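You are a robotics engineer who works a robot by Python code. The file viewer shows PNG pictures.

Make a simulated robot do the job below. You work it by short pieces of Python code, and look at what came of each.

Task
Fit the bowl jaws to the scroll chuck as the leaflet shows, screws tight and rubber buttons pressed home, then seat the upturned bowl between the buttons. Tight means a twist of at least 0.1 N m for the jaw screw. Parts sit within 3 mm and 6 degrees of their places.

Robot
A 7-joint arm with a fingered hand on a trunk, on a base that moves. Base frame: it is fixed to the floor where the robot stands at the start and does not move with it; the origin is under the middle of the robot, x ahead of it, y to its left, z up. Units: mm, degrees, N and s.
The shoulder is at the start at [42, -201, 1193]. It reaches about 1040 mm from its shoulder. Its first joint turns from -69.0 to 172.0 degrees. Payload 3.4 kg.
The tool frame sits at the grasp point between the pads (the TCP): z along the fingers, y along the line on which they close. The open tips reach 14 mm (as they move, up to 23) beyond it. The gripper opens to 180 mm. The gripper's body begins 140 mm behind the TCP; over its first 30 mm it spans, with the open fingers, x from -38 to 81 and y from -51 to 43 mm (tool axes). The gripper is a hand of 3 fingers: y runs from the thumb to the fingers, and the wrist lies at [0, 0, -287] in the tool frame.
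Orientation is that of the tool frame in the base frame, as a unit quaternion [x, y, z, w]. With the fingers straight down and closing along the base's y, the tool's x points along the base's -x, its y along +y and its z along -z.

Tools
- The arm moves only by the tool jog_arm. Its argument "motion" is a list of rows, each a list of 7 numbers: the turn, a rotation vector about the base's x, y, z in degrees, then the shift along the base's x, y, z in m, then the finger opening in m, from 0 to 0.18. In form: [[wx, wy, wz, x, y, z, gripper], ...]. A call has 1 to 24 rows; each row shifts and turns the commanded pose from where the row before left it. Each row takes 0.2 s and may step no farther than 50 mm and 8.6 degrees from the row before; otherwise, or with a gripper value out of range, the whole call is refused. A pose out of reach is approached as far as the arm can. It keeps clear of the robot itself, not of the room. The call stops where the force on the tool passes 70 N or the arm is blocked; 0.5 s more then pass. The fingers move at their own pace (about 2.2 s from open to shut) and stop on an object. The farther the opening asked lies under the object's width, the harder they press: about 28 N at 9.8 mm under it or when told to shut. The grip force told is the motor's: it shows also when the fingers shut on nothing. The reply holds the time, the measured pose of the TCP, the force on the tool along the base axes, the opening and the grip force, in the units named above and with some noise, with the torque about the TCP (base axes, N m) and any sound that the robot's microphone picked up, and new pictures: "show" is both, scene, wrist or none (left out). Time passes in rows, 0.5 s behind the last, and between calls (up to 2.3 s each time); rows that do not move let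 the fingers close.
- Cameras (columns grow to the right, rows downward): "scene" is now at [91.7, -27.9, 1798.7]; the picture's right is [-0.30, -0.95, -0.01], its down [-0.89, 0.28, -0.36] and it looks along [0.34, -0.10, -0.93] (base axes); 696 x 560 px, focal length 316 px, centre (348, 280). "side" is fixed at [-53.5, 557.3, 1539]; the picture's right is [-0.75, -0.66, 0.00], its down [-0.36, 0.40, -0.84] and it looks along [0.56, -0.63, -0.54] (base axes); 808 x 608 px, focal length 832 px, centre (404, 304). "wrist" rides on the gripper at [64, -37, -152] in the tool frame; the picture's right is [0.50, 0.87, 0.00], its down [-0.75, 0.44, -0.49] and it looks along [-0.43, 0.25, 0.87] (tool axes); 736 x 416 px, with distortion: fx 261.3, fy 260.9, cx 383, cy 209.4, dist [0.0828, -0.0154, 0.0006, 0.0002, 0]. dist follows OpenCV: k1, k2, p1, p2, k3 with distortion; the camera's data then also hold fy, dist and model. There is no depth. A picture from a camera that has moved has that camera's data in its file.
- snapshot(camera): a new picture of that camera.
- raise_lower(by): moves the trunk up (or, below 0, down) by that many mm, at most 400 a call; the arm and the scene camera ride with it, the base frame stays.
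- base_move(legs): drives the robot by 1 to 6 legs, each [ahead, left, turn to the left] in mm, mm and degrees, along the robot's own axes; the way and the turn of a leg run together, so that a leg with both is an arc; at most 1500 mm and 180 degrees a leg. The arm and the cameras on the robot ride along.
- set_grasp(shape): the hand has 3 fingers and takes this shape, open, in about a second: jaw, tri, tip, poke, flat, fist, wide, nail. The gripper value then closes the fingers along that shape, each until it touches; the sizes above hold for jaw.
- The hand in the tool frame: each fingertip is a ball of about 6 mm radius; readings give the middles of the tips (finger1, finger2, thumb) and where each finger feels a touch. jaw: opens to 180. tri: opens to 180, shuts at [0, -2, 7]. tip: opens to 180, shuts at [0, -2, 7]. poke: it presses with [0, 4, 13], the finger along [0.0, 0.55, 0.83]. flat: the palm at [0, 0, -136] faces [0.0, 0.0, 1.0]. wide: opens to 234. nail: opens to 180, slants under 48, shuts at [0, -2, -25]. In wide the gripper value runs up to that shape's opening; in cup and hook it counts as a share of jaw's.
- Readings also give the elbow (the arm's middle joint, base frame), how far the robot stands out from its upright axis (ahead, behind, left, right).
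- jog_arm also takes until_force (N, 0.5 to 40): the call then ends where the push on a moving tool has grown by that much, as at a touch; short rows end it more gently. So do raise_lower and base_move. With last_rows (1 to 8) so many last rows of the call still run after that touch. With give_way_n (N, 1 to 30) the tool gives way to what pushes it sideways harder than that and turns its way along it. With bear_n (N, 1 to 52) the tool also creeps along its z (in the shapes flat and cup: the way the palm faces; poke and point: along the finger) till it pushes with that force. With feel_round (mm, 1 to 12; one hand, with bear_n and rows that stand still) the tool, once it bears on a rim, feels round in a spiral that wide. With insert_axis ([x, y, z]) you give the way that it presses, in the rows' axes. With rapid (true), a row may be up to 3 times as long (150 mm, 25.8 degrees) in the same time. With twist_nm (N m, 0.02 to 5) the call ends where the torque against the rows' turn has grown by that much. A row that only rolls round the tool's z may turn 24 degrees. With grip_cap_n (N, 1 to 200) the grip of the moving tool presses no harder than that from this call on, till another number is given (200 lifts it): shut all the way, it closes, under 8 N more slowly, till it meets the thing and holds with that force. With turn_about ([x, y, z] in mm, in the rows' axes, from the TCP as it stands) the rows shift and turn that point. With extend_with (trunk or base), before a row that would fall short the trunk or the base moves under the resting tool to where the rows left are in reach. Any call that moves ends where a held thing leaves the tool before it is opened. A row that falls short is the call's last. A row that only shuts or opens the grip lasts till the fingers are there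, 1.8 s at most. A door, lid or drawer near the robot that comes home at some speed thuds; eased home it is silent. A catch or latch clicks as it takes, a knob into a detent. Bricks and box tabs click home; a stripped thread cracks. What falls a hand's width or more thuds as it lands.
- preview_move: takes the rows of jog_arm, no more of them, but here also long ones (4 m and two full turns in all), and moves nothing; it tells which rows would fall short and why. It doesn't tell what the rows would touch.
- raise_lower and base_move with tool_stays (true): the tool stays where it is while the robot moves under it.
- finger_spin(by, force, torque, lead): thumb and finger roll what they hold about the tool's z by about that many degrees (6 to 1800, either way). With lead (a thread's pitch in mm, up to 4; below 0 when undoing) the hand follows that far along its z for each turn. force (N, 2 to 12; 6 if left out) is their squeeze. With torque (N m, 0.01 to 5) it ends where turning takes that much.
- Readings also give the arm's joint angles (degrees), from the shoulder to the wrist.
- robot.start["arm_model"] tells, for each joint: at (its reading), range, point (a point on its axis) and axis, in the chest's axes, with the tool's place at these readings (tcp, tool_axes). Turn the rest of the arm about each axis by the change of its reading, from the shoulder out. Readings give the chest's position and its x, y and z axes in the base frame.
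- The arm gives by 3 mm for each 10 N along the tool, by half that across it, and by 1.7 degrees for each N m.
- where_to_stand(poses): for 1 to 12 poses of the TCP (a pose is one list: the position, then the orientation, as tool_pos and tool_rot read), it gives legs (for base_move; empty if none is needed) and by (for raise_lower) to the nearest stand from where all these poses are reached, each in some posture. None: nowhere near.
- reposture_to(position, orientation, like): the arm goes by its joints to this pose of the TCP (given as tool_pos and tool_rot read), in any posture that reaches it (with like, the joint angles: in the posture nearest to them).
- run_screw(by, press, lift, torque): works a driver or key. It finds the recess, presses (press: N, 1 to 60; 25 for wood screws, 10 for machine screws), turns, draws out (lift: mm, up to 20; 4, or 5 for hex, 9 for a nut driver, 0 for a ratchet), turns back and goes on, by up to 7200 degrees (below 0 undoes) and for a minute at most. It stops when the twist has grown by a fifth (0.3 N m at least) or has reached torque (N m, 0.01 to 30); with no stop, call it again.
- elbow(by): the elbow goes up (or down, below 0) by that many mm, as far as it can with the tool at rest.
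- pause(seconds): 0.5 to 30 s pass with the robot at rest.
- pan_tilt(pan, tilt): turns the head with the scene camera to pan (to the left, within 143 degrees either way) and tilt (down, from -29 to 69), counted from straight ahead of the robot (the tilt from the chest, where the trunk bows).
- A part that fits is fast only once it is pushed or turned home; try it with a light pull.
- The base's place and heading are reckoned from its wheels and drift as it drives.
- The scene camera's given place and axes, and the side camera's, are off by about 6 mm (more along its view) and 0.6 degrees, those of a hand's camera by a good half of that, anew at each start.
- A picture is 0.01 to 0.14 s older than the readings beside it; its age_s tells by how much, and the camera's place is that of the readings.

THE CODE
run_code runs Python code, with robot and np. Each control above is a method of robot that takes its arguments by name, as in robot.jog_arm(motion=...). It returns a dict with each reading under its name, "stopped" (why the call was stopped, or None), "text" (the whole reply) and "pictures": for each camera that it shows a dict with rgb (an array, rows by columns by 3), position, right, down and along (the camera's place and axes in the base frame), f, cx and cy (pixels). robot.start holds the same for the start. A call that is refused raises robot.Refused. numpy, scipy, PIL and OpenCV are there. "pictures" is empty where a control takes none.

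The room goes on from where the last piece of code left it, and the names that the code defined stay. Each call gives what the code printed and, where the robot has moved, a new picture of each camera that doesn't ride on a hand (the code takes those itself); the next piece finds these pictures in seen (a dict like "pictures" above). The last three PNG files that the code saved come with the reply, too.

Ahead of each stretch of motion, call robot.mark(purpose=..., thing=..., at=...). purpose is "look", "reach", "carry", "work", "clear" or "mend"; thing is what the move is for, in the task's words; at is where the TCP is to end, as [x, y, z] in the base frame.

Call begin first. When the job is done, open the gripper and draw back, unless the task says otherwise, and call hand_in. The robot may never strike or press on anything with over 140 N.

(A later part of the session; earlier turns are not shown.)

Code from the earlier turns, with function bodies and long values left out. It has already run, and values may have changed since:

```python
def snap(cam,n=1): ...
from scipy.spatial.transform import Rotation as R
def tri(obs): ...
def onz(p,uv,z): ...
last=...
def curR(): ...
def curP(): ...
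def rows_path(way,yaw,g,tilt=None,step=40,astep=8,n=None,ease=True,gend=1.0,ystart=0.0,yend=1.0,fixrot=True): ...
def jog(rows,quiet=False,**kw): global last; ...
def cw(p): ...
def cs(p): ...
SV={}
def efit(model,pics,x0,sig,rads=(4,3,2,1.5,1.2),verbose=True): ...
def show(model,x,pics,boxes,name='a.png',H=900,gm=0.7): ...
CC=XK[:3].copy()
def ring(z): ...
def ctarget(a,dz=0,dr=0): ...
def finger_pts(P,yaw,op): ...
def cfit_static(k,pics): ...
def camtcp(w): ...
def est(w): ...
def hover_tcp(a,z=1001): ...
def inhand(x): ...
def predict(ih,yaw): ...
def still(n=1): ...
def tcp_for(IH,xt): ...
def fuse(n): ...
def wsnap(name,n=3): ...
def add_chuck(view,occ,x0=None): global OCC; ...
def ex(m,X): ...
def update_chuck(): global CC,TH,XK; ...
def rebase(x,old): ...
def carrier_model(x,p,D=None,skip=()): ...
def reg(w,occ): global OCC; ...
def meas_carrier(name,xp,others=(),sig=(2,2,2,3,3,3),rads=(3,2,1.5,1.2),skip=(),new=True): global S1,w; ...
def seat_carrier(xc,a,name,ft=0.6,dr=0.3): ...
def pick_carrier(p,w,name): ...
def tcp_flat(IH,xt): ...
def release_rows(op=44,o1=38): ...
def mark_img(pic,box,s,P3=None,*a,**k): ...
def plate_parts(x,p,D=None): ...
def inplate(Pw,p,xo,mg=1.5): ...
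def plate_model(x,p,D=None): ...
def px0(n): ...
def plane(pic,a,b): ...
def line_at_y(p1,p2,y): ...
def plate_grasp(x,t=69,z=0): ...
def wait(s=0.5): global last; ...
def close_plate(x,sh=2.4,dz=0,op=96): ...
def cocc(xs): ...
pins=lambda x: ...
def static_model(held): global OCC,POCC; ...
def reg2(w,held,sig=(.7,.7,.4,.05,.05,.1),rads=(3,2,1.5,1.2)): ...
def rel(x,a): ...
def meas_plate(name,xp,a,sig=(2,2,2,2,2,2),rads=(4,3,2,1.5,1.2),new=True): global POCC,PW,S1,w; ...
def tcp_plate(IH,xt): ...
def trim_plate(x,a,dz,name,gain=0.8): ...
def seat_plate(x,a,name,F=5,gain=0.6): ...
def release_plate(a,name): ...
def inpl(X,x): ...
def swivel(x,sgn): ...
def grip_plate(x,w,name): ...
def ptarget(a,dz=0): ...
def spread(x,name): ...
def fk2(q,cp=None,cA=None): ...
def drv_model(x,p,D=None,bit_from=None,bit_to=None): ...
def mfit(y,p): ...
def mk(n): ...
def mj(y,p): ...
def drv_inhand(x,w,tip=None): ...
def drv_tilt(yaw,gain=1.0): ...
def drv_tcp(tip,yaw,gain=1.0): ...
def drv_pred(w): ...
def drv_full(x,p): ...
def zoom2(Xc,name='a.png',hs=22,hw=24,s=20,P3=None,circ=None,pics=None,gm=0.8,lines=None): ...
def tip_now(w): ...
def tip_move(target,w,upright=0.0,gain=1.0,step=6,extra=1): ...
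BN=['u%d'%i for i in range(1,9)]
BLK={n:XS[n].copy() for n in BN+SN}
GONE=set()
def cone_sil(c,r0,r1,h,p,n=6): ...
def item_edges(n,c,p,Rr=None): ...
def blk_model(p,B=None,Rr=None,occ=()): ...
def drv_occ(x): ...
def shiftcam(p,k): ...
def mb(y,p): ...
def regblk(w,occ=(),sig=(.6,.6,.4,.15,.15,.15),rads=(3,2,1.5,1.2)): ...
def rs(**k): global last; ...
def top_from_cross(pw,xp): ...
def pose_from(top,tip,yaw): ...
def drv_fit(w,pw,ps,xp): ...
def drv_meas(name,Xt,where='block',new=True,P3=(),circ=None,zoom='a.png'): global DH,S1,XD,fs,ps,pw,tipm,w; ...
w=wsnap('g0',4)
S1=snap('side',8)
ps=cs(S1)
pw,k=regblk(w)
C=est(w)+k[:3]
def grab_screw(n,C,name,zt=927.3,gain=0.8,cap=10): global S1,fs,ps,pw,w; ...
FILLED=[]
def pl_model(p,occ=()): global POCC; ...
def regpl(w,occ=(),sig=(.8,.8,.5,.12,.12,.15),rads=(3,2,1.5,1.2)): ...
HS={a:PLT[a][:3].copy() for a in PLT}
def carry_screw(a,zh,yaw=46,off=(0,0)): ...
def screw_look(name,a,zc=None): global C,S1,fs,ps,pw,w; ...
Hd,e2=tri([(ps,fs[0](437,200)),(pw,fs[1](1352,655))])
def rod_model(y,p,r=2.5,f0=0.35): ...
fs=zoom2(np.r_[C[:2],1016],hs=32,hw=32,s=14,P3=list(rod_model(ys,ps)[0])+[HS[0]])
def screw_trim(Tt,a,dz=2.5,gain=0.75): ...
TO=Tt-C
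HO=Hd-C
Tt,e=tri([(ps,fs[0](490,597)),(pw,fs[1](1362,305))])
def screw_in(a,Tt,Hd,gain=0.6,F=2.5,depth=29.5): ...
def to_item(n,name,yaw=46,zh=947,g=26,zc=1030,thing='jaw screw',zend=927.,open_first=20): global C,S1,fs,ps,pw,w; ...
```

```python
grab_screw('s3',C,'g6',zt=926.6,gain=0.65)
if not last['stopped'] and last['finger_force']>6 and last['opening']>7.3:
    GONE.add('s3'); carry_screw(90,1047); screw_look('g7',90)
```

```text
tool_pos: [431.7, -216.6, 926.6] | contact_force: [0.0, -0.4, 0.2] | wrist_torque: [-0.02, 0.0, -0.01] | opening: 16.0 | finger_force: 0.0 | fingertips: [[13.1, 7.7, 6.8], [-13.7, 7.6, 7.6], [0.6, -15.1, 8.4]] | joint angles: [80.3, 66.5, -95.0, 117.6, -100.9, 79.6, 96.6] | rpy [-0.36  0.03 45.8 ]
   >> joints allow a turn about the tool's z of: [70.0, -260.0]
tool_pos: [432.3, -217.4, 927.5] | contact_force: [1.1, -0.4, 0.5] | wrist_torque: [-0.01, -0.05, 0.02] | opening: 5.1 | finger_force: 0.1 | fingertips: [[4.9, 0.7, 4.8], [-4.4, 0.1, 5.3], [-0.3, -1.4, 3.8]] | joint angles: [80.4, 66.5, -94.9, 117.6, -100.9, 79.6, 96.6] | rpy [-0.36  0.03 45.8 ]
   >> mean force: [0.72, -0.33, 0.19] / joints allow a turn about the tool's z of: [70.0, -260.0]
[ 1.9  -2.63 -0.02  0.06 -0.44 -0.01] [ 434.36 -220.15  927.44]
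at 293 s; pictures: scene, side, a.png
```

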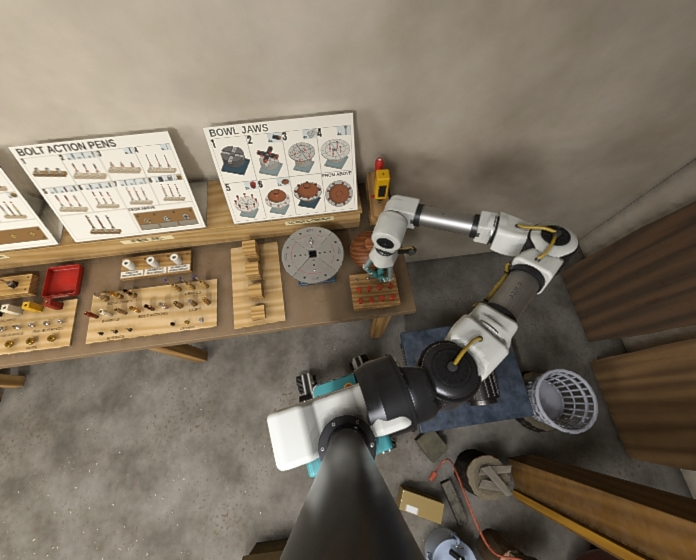

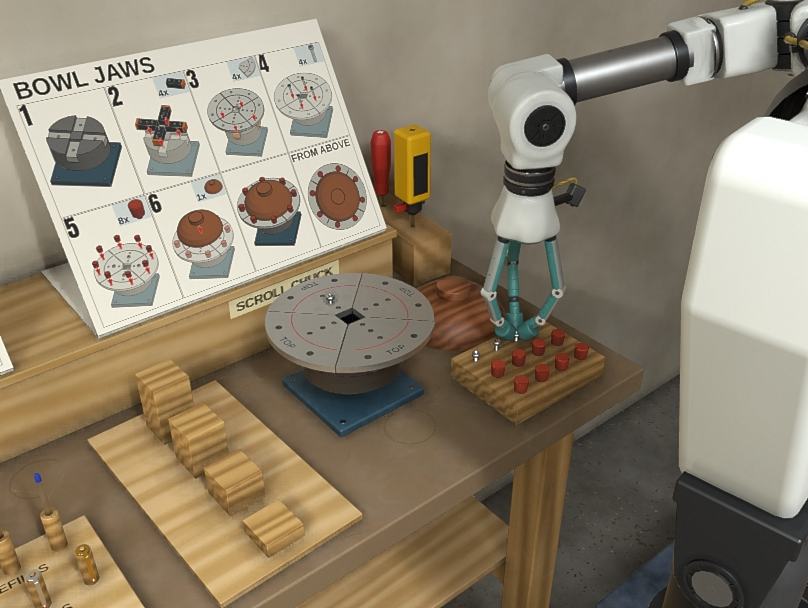

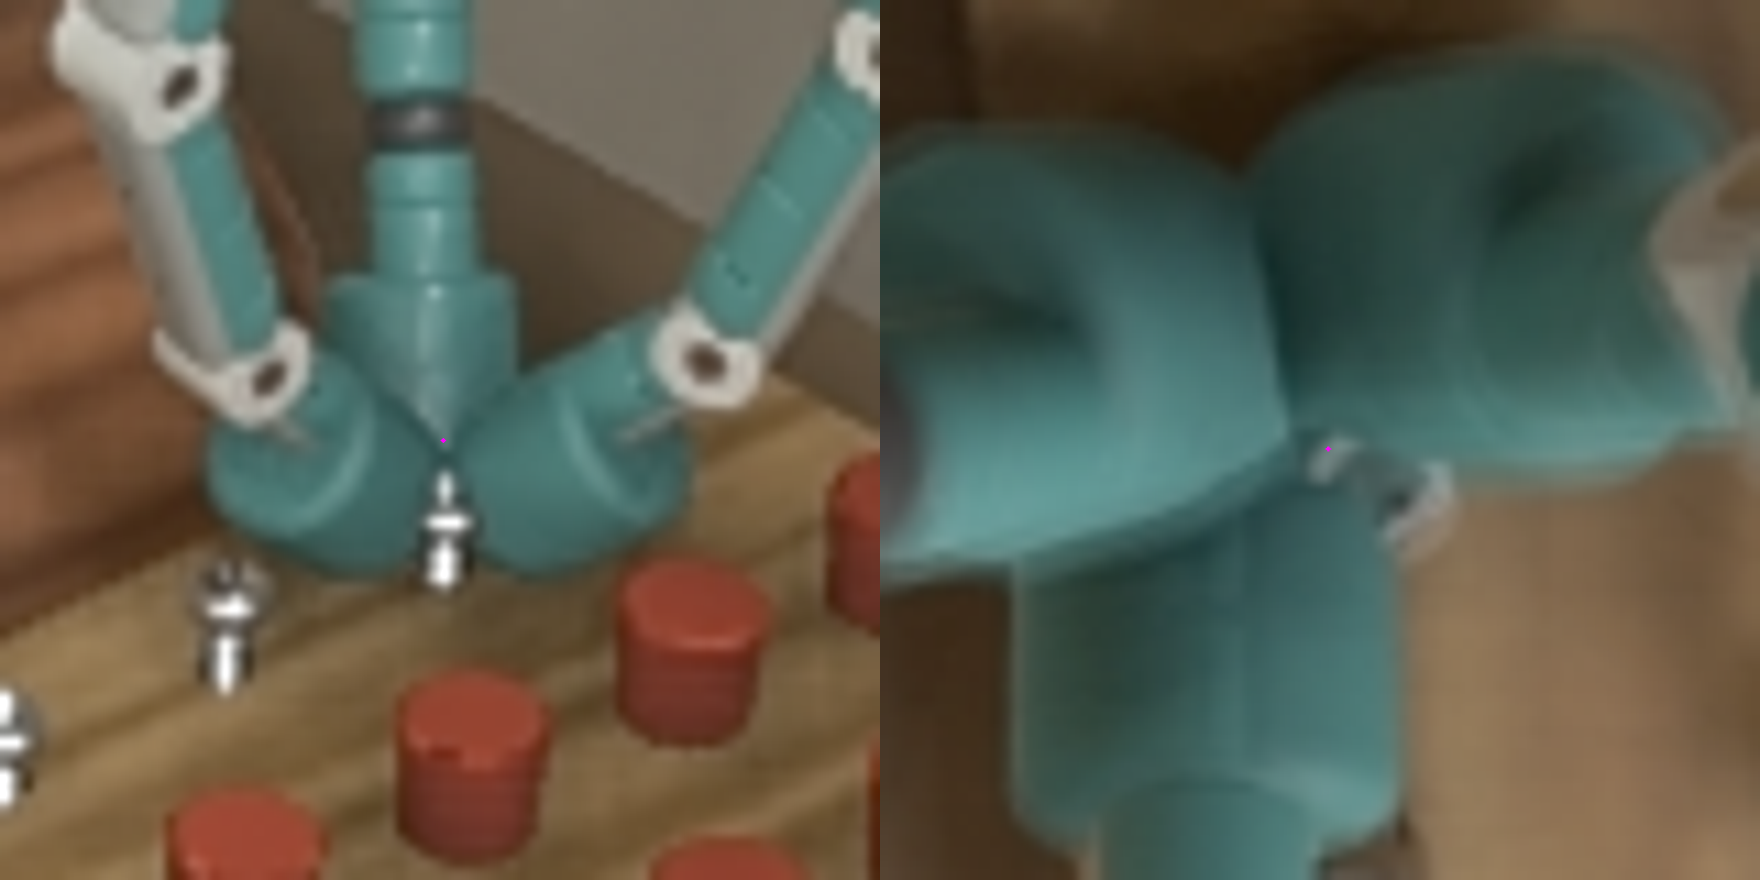

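```python
def fit_block(pics,rads=(6,4,3,2,1.5,1.2),sig=(4,4,2),apply=True):
    B={n:BLK[n] for n in BN if n not in GONE}; c0=np.mean([BLK[n] for n in BN],0); M={id(p):blk_model(p,B) for p in pics}
    def m(x,p):
        P_,T_,v=M[id(p)]; Rz=R.from_euler('z',x[2],degrees=True); return Rz.apply(P_-c0)+c0+[x[0],x[1],0],Rz.apply(T_),v
    x=efit(m,pics,np.zeros(3),sig,rads=rads)
    show(m,x,pics,[14]*len(pics),'b.png',H=600)
    if apply:
        for n in BLK: BLK[n]=R.from_euler('z',x[2],degrees=True).apply(BLK[n]-c0)+c0+[x[0],x[1],0]
    return x
BLK0={k:v.copy() for k,v in BLK.items()}
x=fit_block([ps,cw(w)],rads=(9,7,5,4,3,2,1.5,1.2))
print(BLK['s3']-BLK0['s3'],'screw in tool',curR().inv().apply(BLK['s3']-est(w)))
pw=cw(w); fs=zoom2(BLK['s3'],hs=40,hw=40,s=11,P3=[BLK['s3'],BLK['s2'],BLK['s1']])
```

```text
fit [-3.44  3.33  0.22] sd [0.05 0.09 0.06] n [240, 83] med 0.32400000000000007
[-3.33  3.55  0.  ] screw in tool [0.44 5.51 4.42]
at 293 s; pictures: b.png, a.png
```

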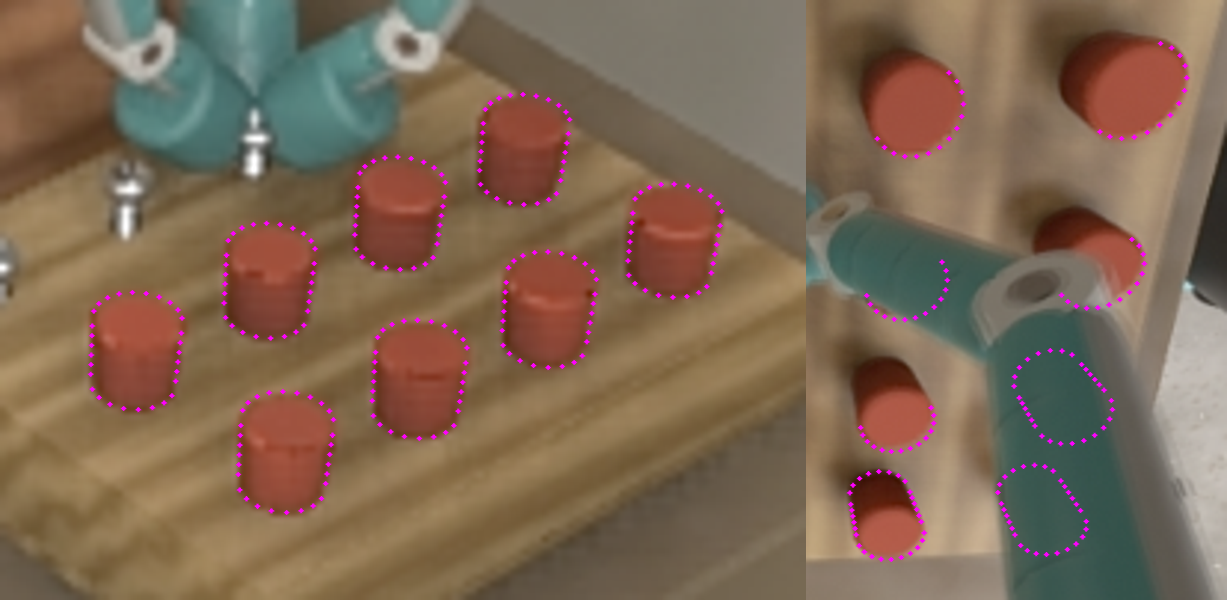

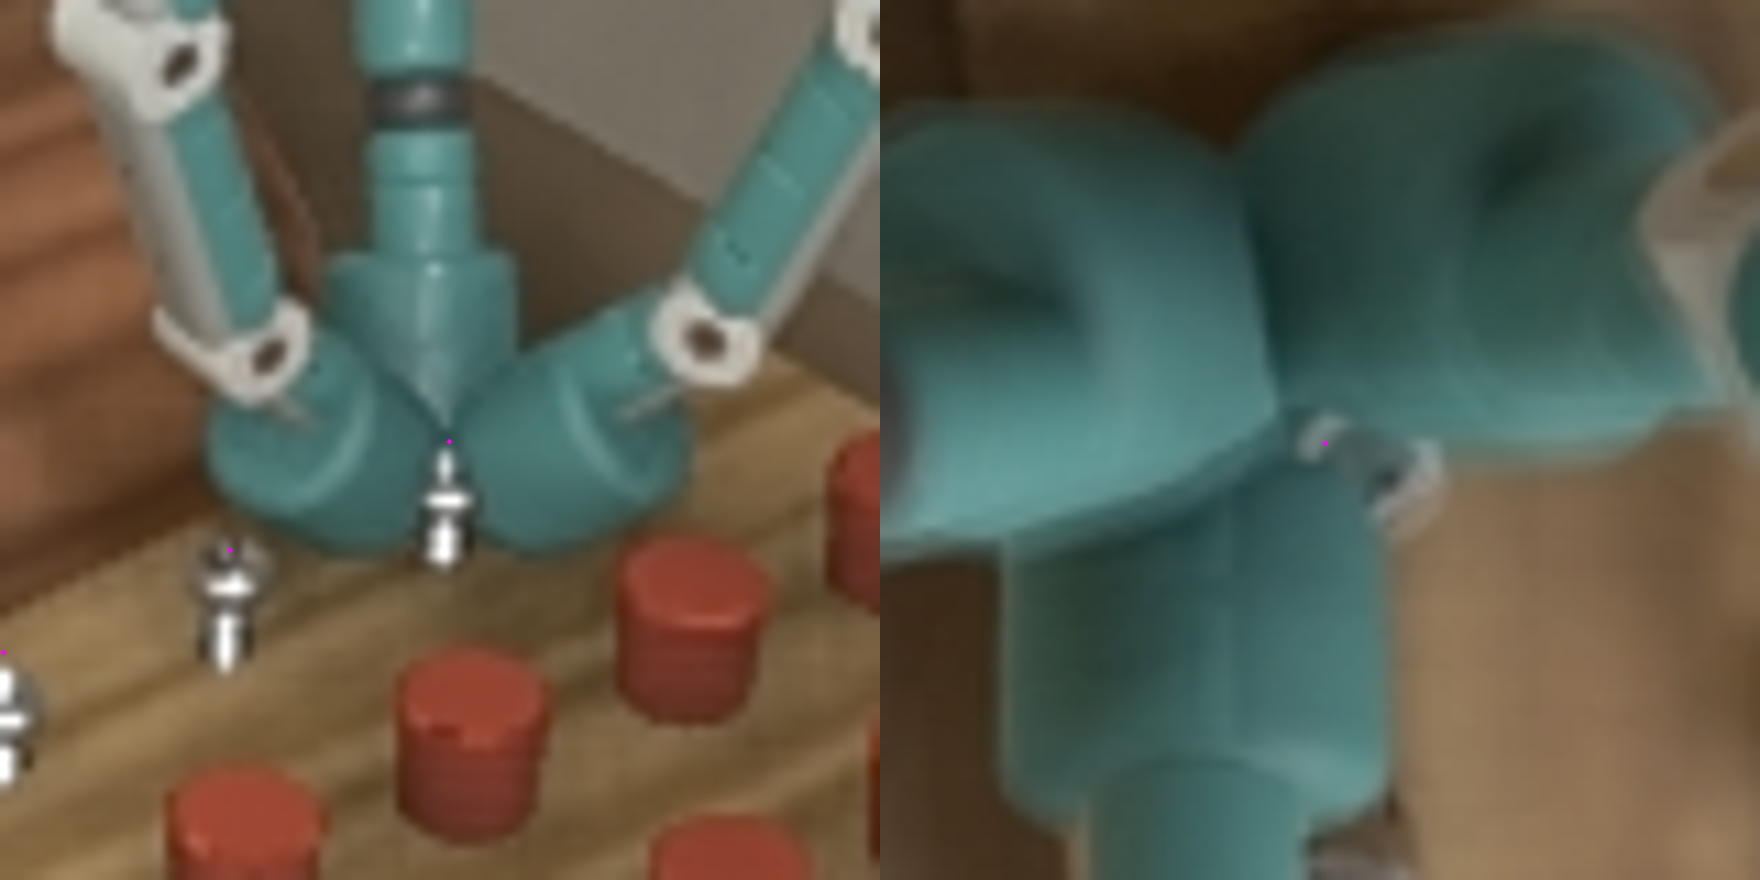

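```python
robot.mark(purpose='mend',thing='jaw screw',at=[float(BLK['s3'][0]),float(BLK['s3'][1]),928.3])
ty_=curR().apply([0,1,0]); d=np.r_[BLK['s3'][:2],928.4]+ty_*1.2-est(w); b=-2.5*ty_
jog([[0,0,0,*map(float,b/1000),0.012],[0,0,0,0,0,0,0.026]]+[[0,0,0,*map(float,(d*0.92-b)/3000),0.026]]*3+[[0,0,0,0,0,0,0.026]])
w=wsnap('g8',4); S1=snap('side',8); SV['g8']=S1; ps=cs(S1); x=fit_block([ps,cw(w)],rads=(3,2,1.5,1.2),apply=False)
pw,k=regblk(w); C=est(w)+k[:3]; print(k,C,C-BLK['s3'])
fs=zoom2(BLK['s3'],hs=40,hw=40,s=11,P3=[BLK['s3'],np.r_[C[:2],923]])
```

```text
tool_pos: [426.7, -213.0, 927.4] | contact_force: [0.3, -0.3, -0.1] | wrist_torque: [0.0, -0.01, 0.01] | opening: 25.8 | finger_force: 0.0 | fingertips: [[16.3, 8.3, 7.4], [-17.5, 10.5, 6.5], [-0.1, -18.5, 7.0]] | joint angles: [80.2, 66.4, -94.8, 118.5, -101.2, 79.8, 97.6] | rpy [-0.36  0.03 45.8 ]
   >> joints allow a turn about the tool's z of: [70.0, -270.0]
fit [-0.78  1.56  0.11] sd [0.04 0.05 0.05] n [225, 126] med 0.264
[ 0.44 -1.6   0.22 -0.06 -0.15  0.02] [ 427.6  -214.49  927.66] [-0.61 -0.47  4.66]
at 294 s; pictures: scene, side, b.png, a.png
```

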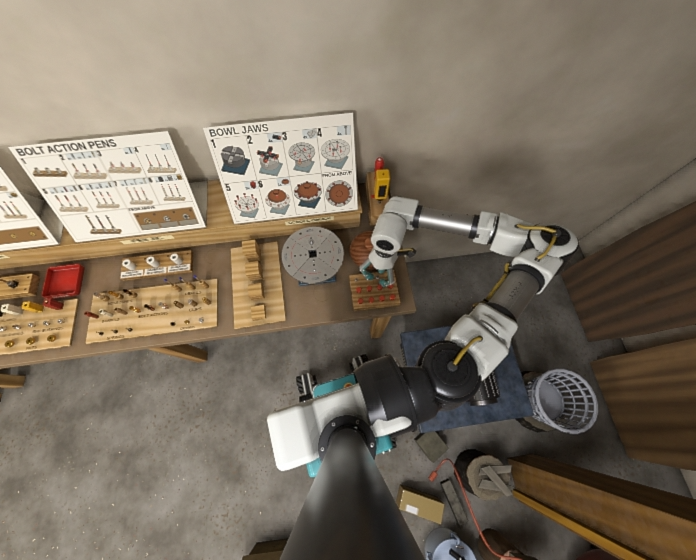

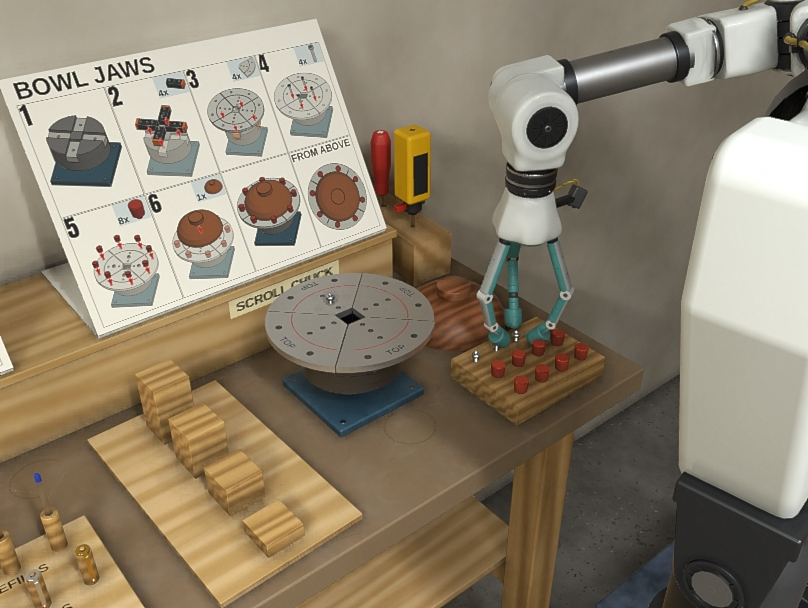

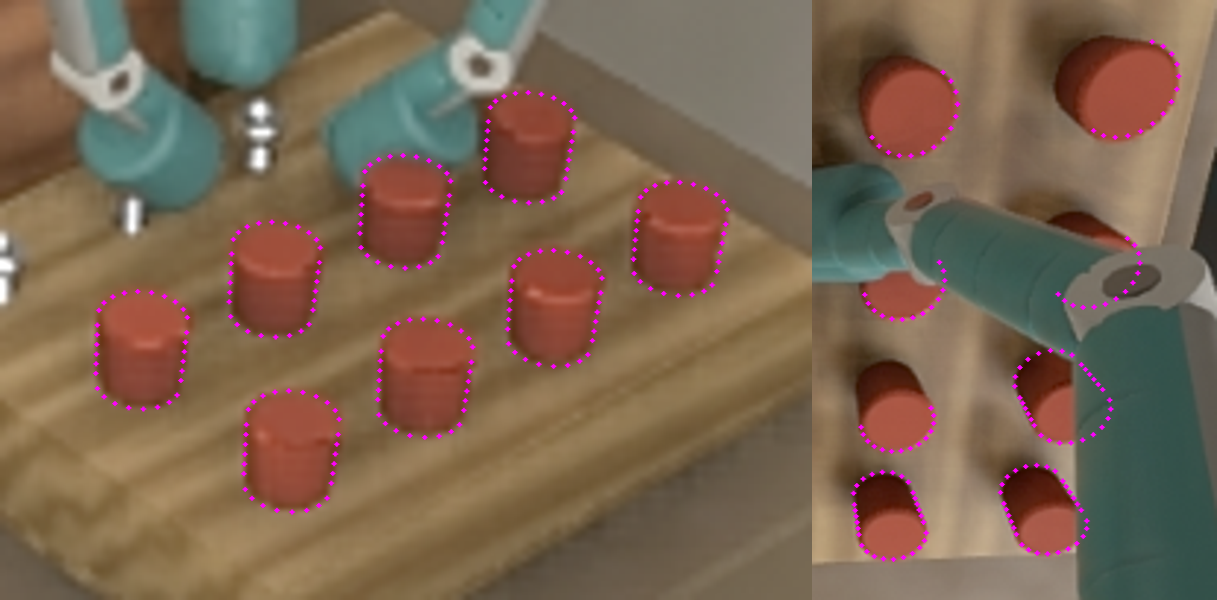

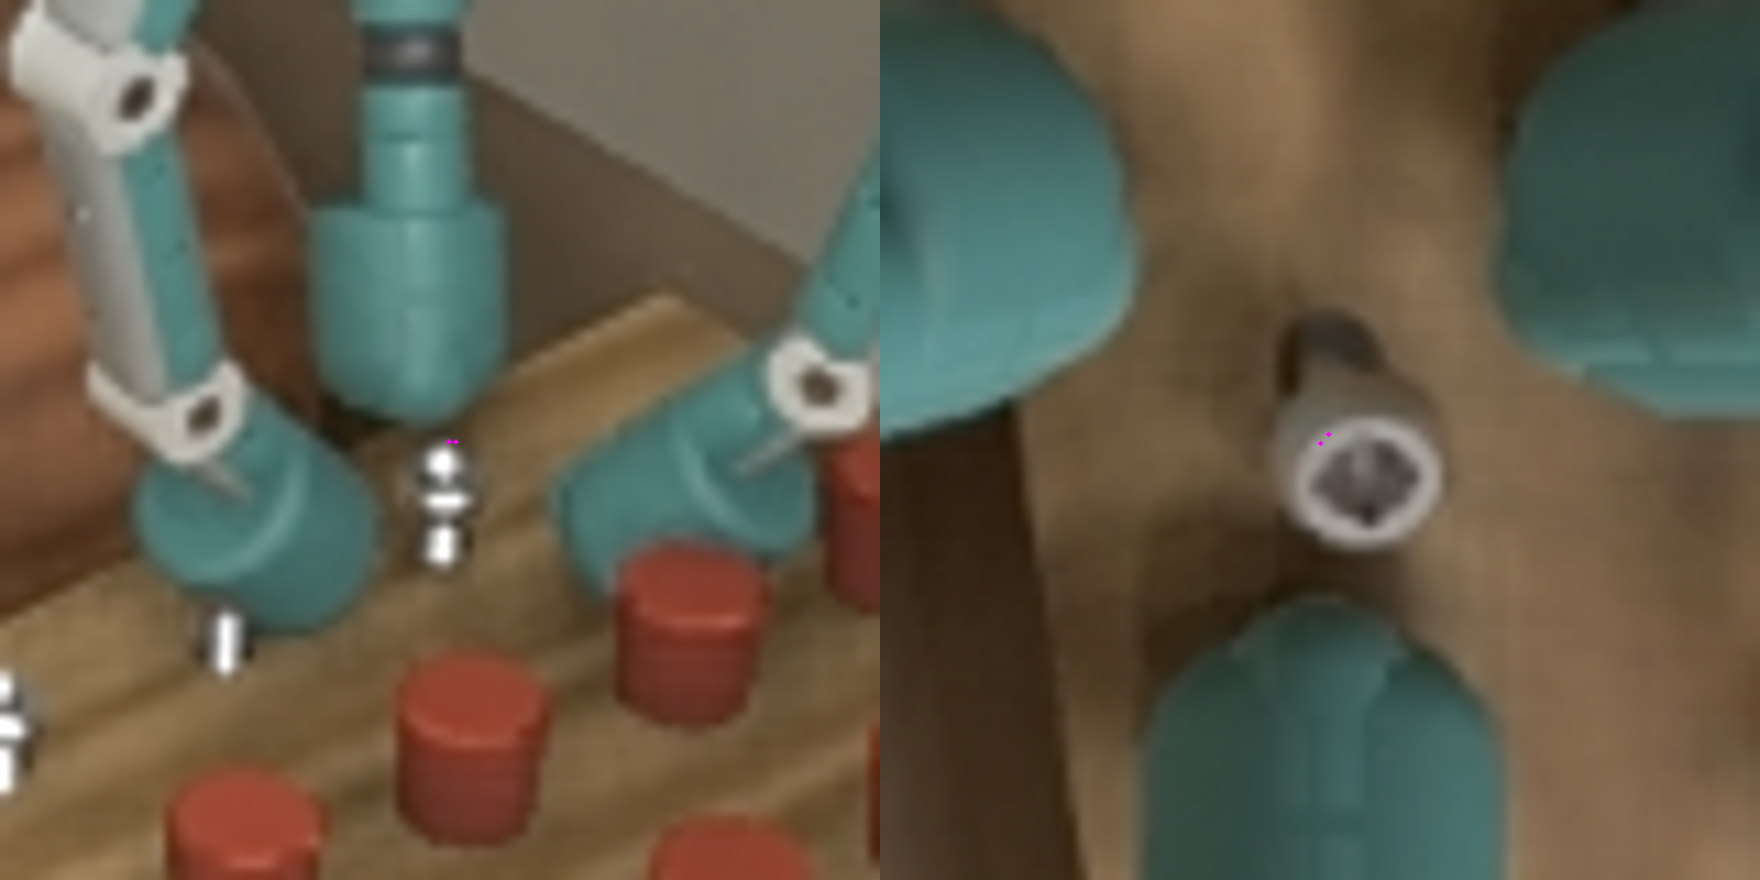

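```python
Hn=onz(pw,fs[1](1366,482),923.0); print(Hn-C)
d=np.r_[(Hn-C)[:2]*0.85,0.6]
for n in BLK: BLK[n]=BLK[n]+[-0.78,1.56,0]
jog([[0,0,0,*map(float,d/2000),0.021],[0,0,0,*map(float,d/2000),0.018]],quiet=True)
jog([[0,0,0,0,0,0,0.0]]*2,grip_cap_n=4.5)
w=wsnap('g9',4); S1=snap('side',8); SV['g9']=S1; ps=cs(S1); pw,k=regblk(w); C=est(w)+k[:3]; print(k,C,C-BLK['s3'])
fs=zoom2(BLK['s3'],hs=40,hw=40,s=11,P3=[BLK['s3'],np.r_[C[:2],923]])
```

```text
[-1.35  3.56 -4.66]
tool_pos: [425.3, -210.5, 929.1] | contact_force: [-0.6, 0.1, -0.6] | wrist_torque: [0.03, -0.02, 0.01] | opening: 7.9 | finger_force: 3.6 | fingertips: [[7.7, 5.2, 7.3], [-9.3, 5.6, 6.9], [-0.3, -9.5, 7.0]] | joint angles: [80.2, 66.0, -94.7, 118.8, -101.1, 80.0, 98.2] | rpy [-0.36  0.03 45.8 ]
   >> mean force: [-0.08, 0.13, 0.54] / touch: [[3.6, 1.9, 8.4], [-5.5, 1.9, 7.9], [-0.8, -6.3, 8.9]] / joints allow a turn about the tool's z of: [70.0, -270.0]
[ 0.08  0.71 -0.03 -0.04 -0.1  -0.11] [ 425.72 -209.58  929.  ] [-1.72  2.88  6.  ]
at 297 s; pictures: scene, side, a.png
```

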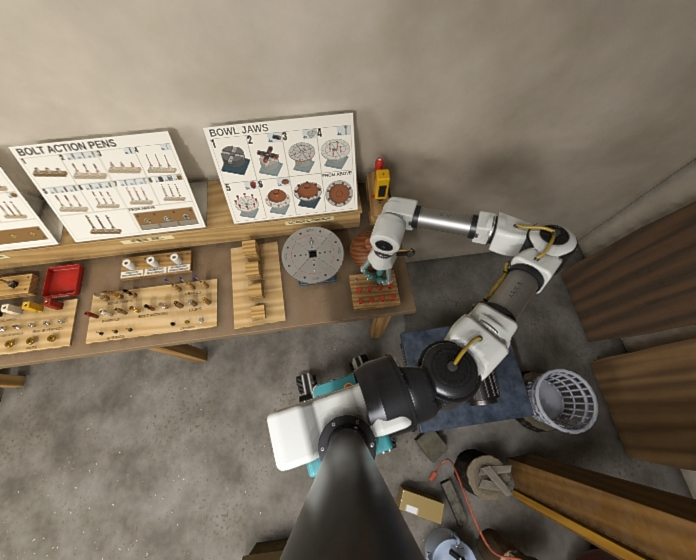

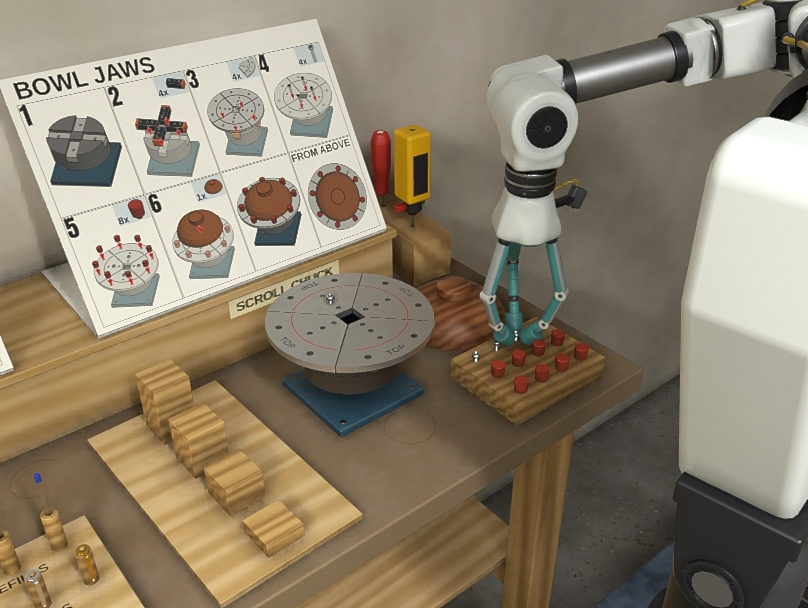

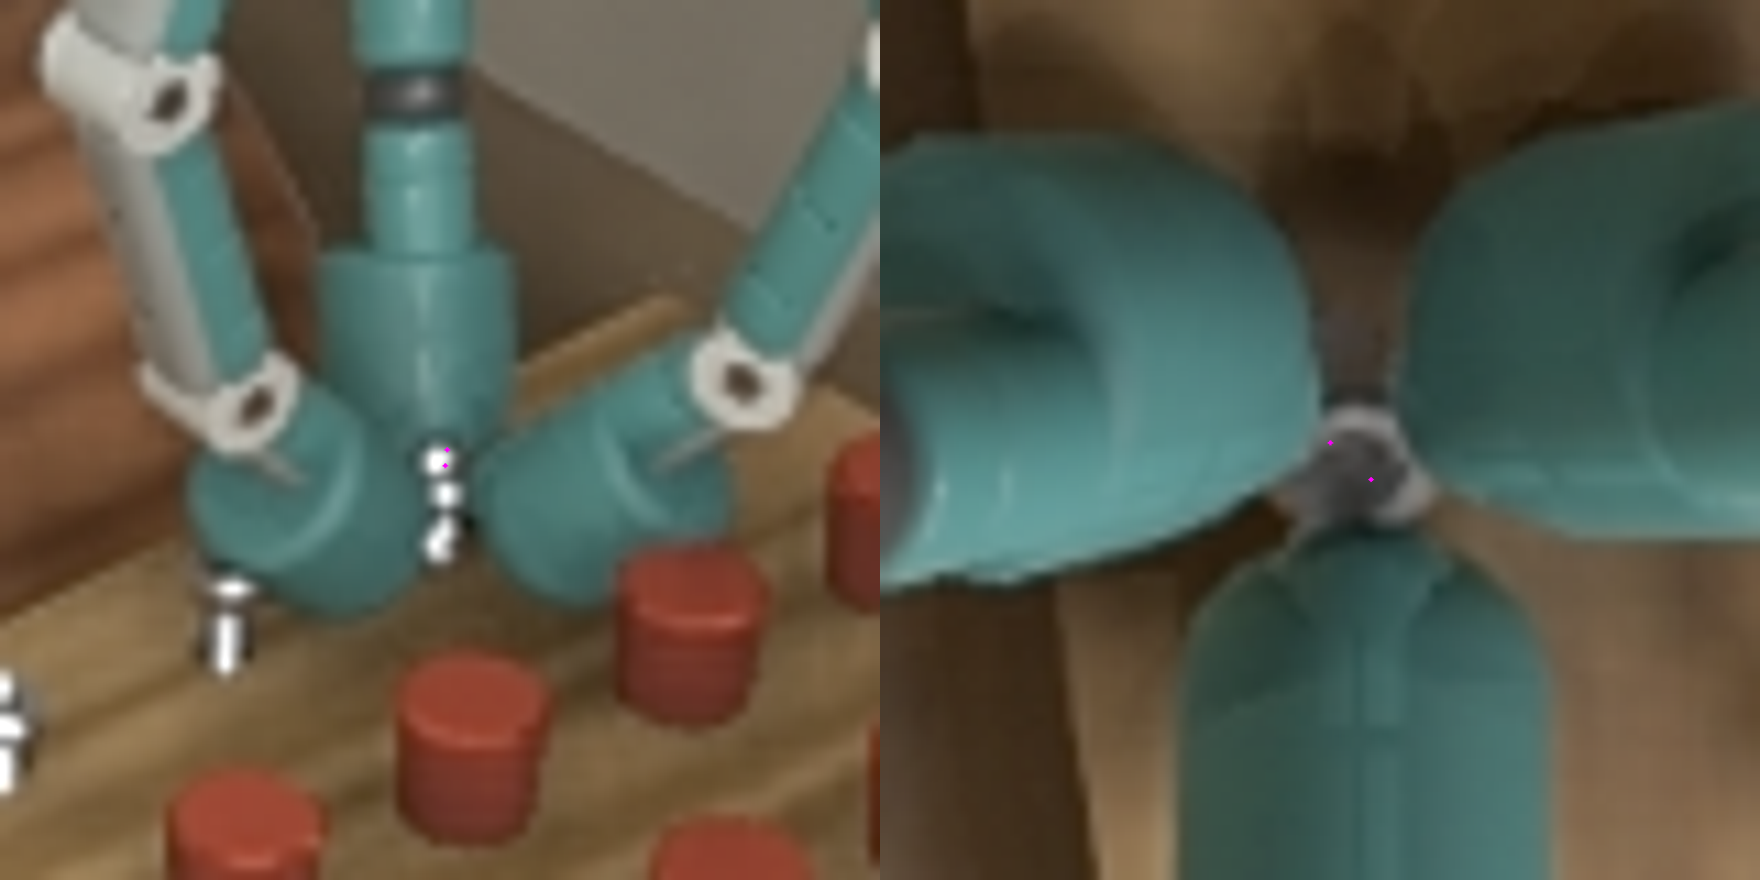

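```python
d=np.r_[(BLK['s3']-C)[:2]*0.25,-1.3]
jog([[0,0,0,0,0,0,0.015],[0,0,0,*map(float,d/1000),0.015],[0,0,0,0,0,0,0.015]],quiet=True)
jog([[0,0,0,0,0,0,0.0]]*2,grip_cap_n=4.5)
w=wsnap('g10',4); S1=snap('side',8); SV['g10']=S1; ps=cs(S1); pw,k=regblk(w); C=est(w)+k[:3]; print(k,C,C-BLK['s3'])
fs=zoom2(BLK['s3'],hs=40,hw=40,s=11,P3=[BLK['s3'],np.r_[C[:2],923]])
```

```text
tool_pos: [425.4, -211.4, 927.0] | contact_force: [0.1, 0.2, -0.1] | wrist_torque: [0.0, -0.03, -0.01] | opening: 7.6 | finger_force: 4.0 | fingertips: [[7.7, 4.6, 7.7], [-7.4, 2.9, 7.3], [-0.2, -10.1, 7.6]] | joint angles: [80.1, 66.1, -94.8, 118.7, -101.2, 79.9, 98.0] | rpy [-0.36  0.03 45.8 ]
   >> mean force: [0.13, 0.03, 0.32] / touch: [[5.3, 2.1, 7.9], [-3.7, 1.8, 8.0], [0.5, -5.7, 7.6]] / joints allow a turn about the tool's z of: [70.0, -270.0]
[-0.4   0.28 -0.1   0.09 -0.17 -0.01] [ 425.47 -210.96  927.17] [-1.97  1.5   4.17]
at 300 s; pictures: scene, side, a.png
```

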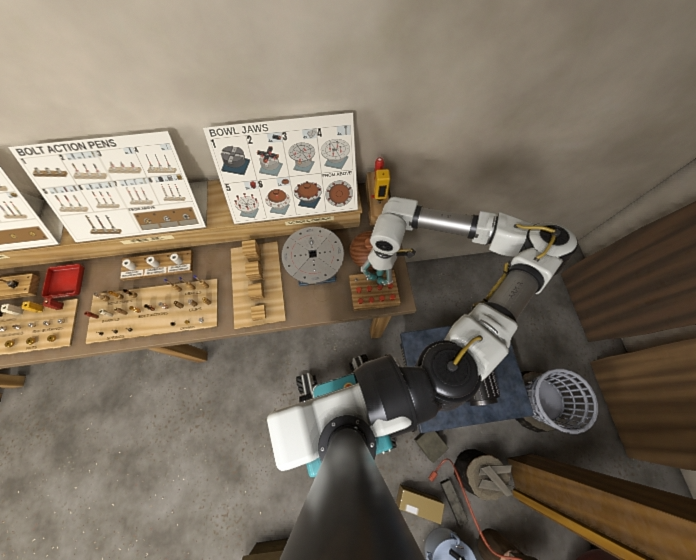

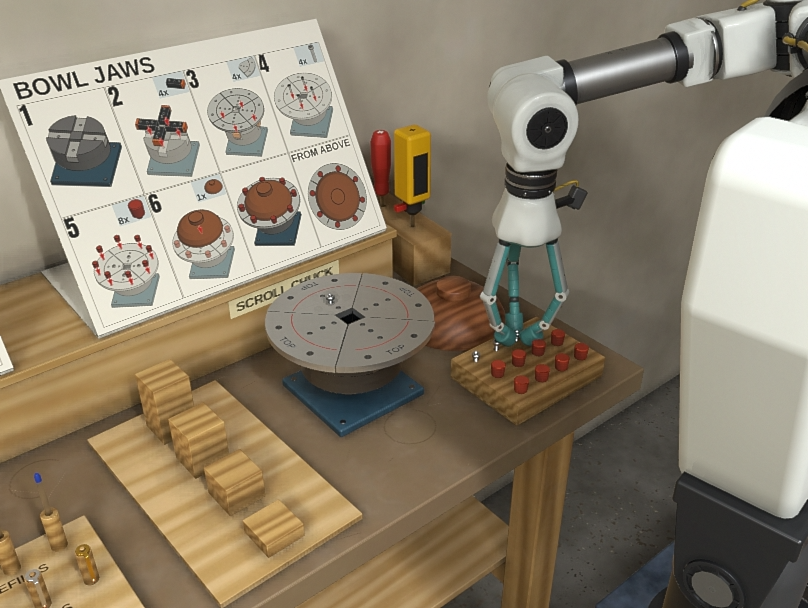

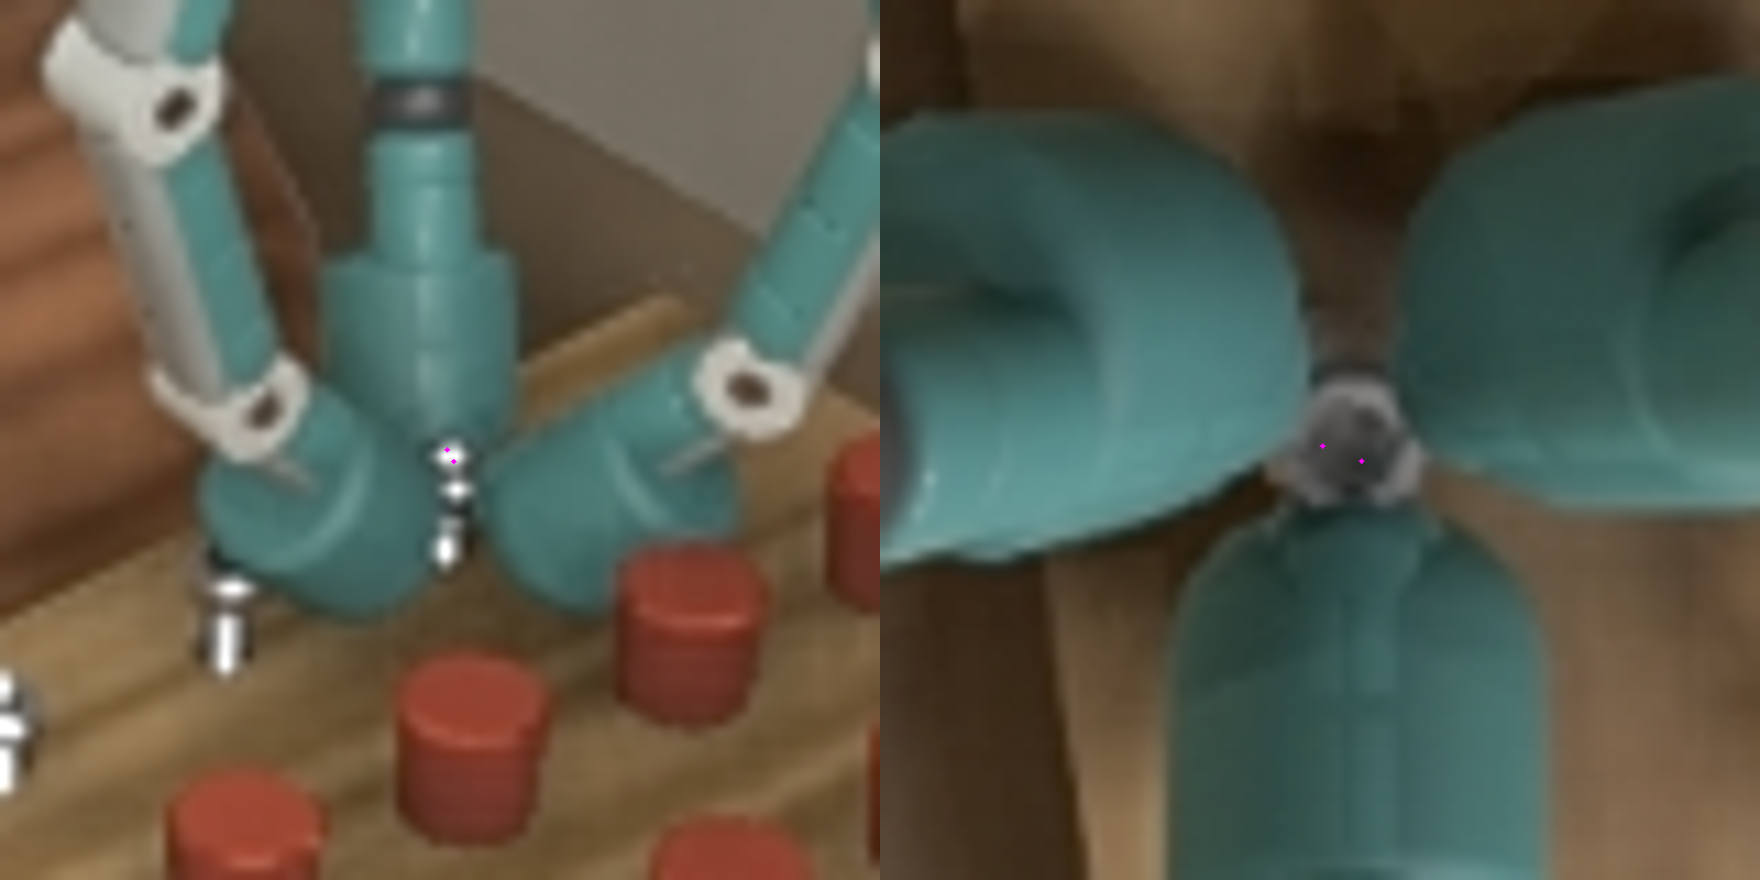

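```python
GONE.add('s3'); carry_screw(90,1047,off=(1.2,-1.0)); screw_look('g11',90)
```

```text
tool_pos: [545.3, 18.4, 1047.8] | contact_force: [0.3, 0.3, 0.1] | wrist_torque: [-0.05, 0.0, -0.01] | opening: 6.2 | finger_force: 4.6 | fingertips: [[8.3, 4.0, 7.2], [-7.9, 4.5, 7.6], [-0.2, -10.1, 7.6]] | joint angles: [91.3, 27.1, -89.0, 91.7, -89.4, 91.4, 108.4] | rpy [ 0.11 -0.04 46.26]
   >> mean force: [0.27, 0.12, -0.57] / touch: [[4.8, 1.5, 7.9], [-4.9, 1.7, 8.4], [0.5, -5.9, 7.3]] / joints allow a turn about the tool's z of: [60.0, -280.0]
view [ 1.14 -1.01 -0.43  0.17  0.13  0.18] TCP [ 546.72   18.13 1047.29] TCP-hole [-0.65 -0.3  53.54]
at 304 s; pictures: scene, side, a.png
```

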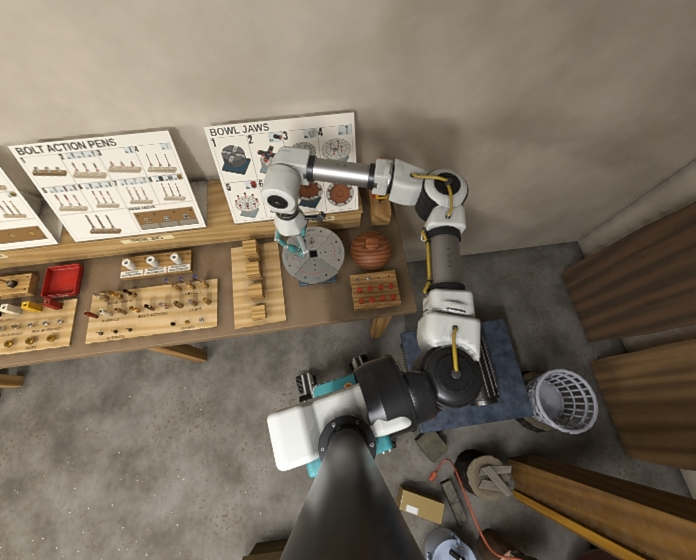

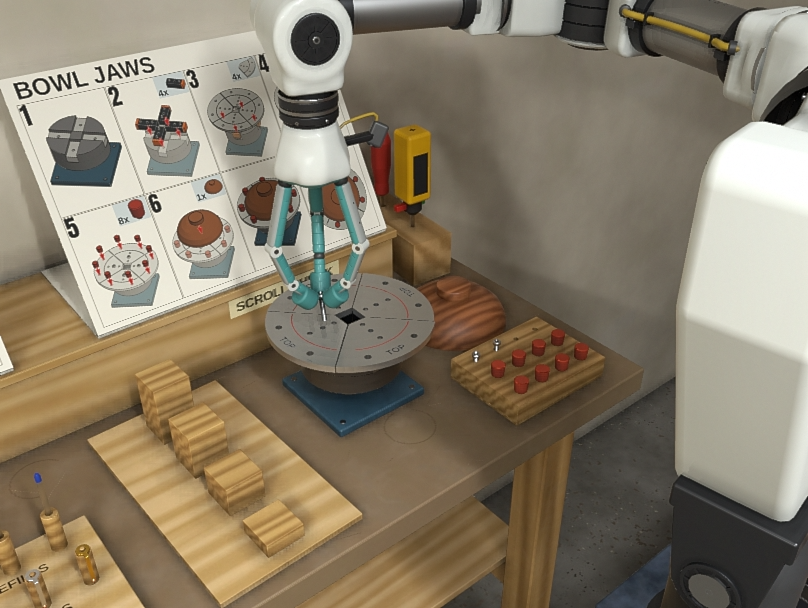

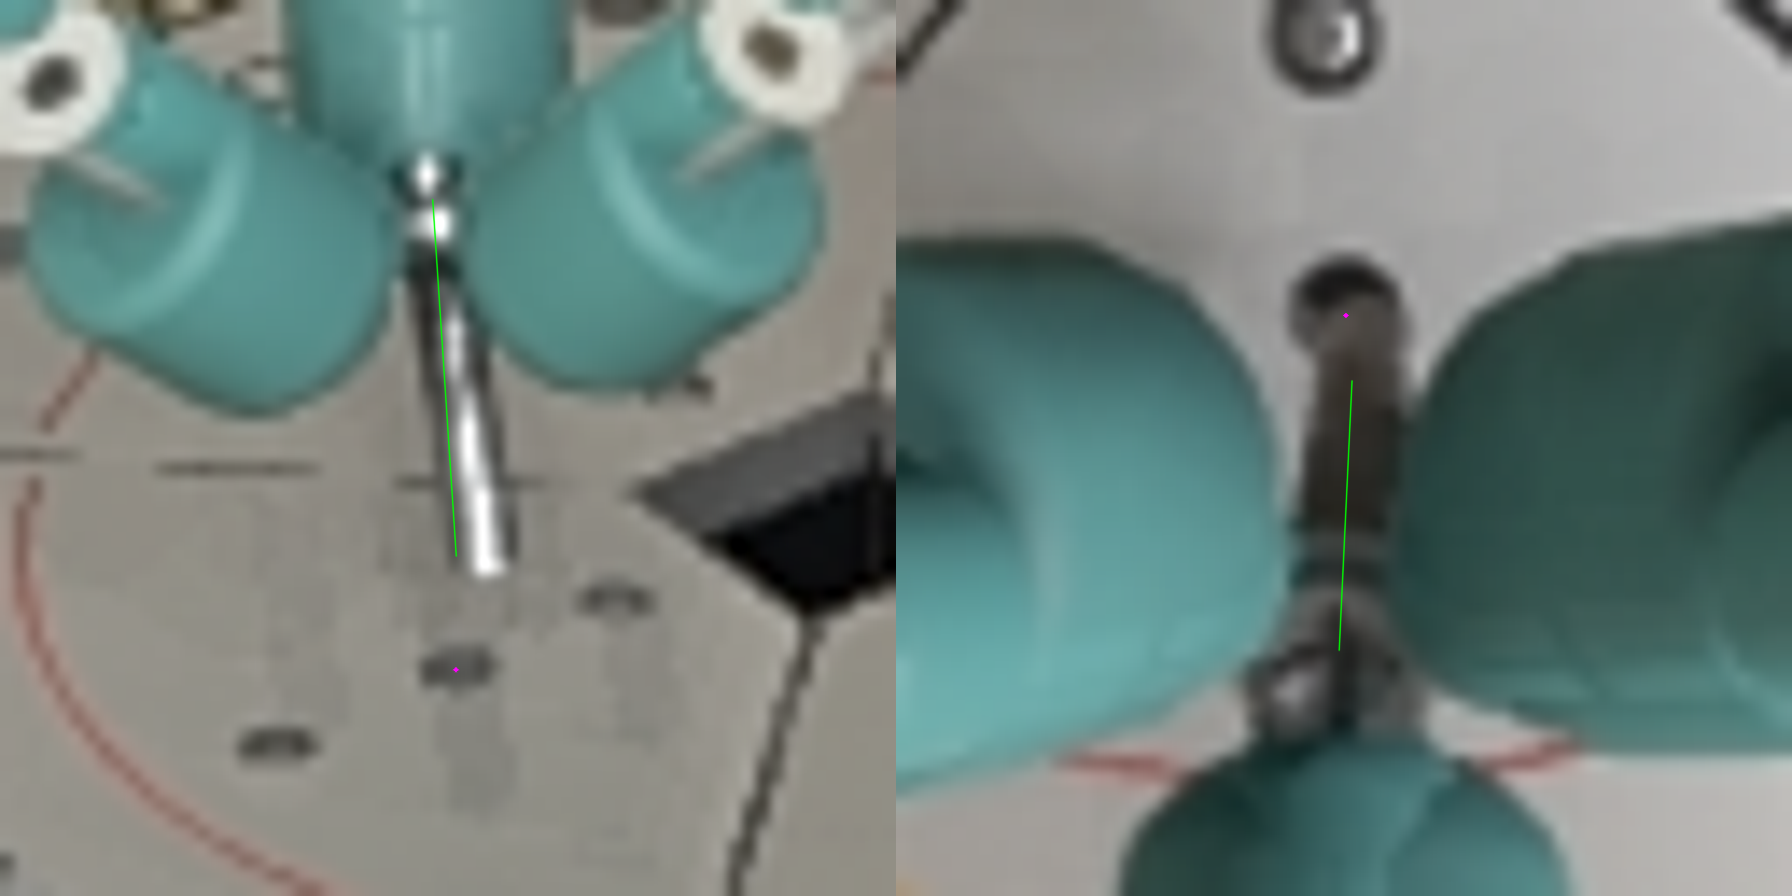

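```python
Tt,e=tri([(ps,fs[0](484,565)),(pw,fs[1](1364,336))]); Hd,e2=tri([(ps,fs[0](430,207)),(pw,fs[1](1342,655))])
print('tip-hole',Tt-HS[90],e,'head-TCP',Hd-C,e2,np.linalg.norm(Tt-Hd))
TO=Tt-C; HO=Hd-C
screw_trim(Tt,90,gain=0.75); screw_look('g12',90); print('pred tip-hole',C+TO-HS[90])
```

```text
tip-hole [-1.81 -2.19 10.25] [0.0, 0.0] head-TCP [-0.04  0.44 -7.5 ] [0.0, 0.0] 35.88497994974843
tool_pos: [547.6, 22.1, 1038.0] | contact_force: [0.0, 0.7, 0.4] | wrist_torque: [0.02, -0.01, 0.0] | opening: 7.0 | finger_force: 4.9 | fingertips: [[8.3, 4.0, 7.2], [-7.6, 4.2, 7.1], [0.1, -11.2, 7.4]] | joint angles: [91.8, 26.8, -90.4, 91.4, -89.0, 90.0, 108.3] | rpy [ 0.11 -0.04 46.26]
   >> touch: [[5.0, 1.8, 7.7], [-4.2, 2.1, 7.3], [0.5, -6.4, 8.5]] / joints allow a turn about the tool's z of: [60.0, -280.0]
view [ 0.94 -1.21  0.26  0.34  0.02  0.17] TCP [ 548.47   20.66 1038.35] TCP-hole [ 1.11  2.23 44.6 ]
pred tip-hole [-0.06  0.34  1.31]
at 306 s; pictures: scene, side, a.png
```

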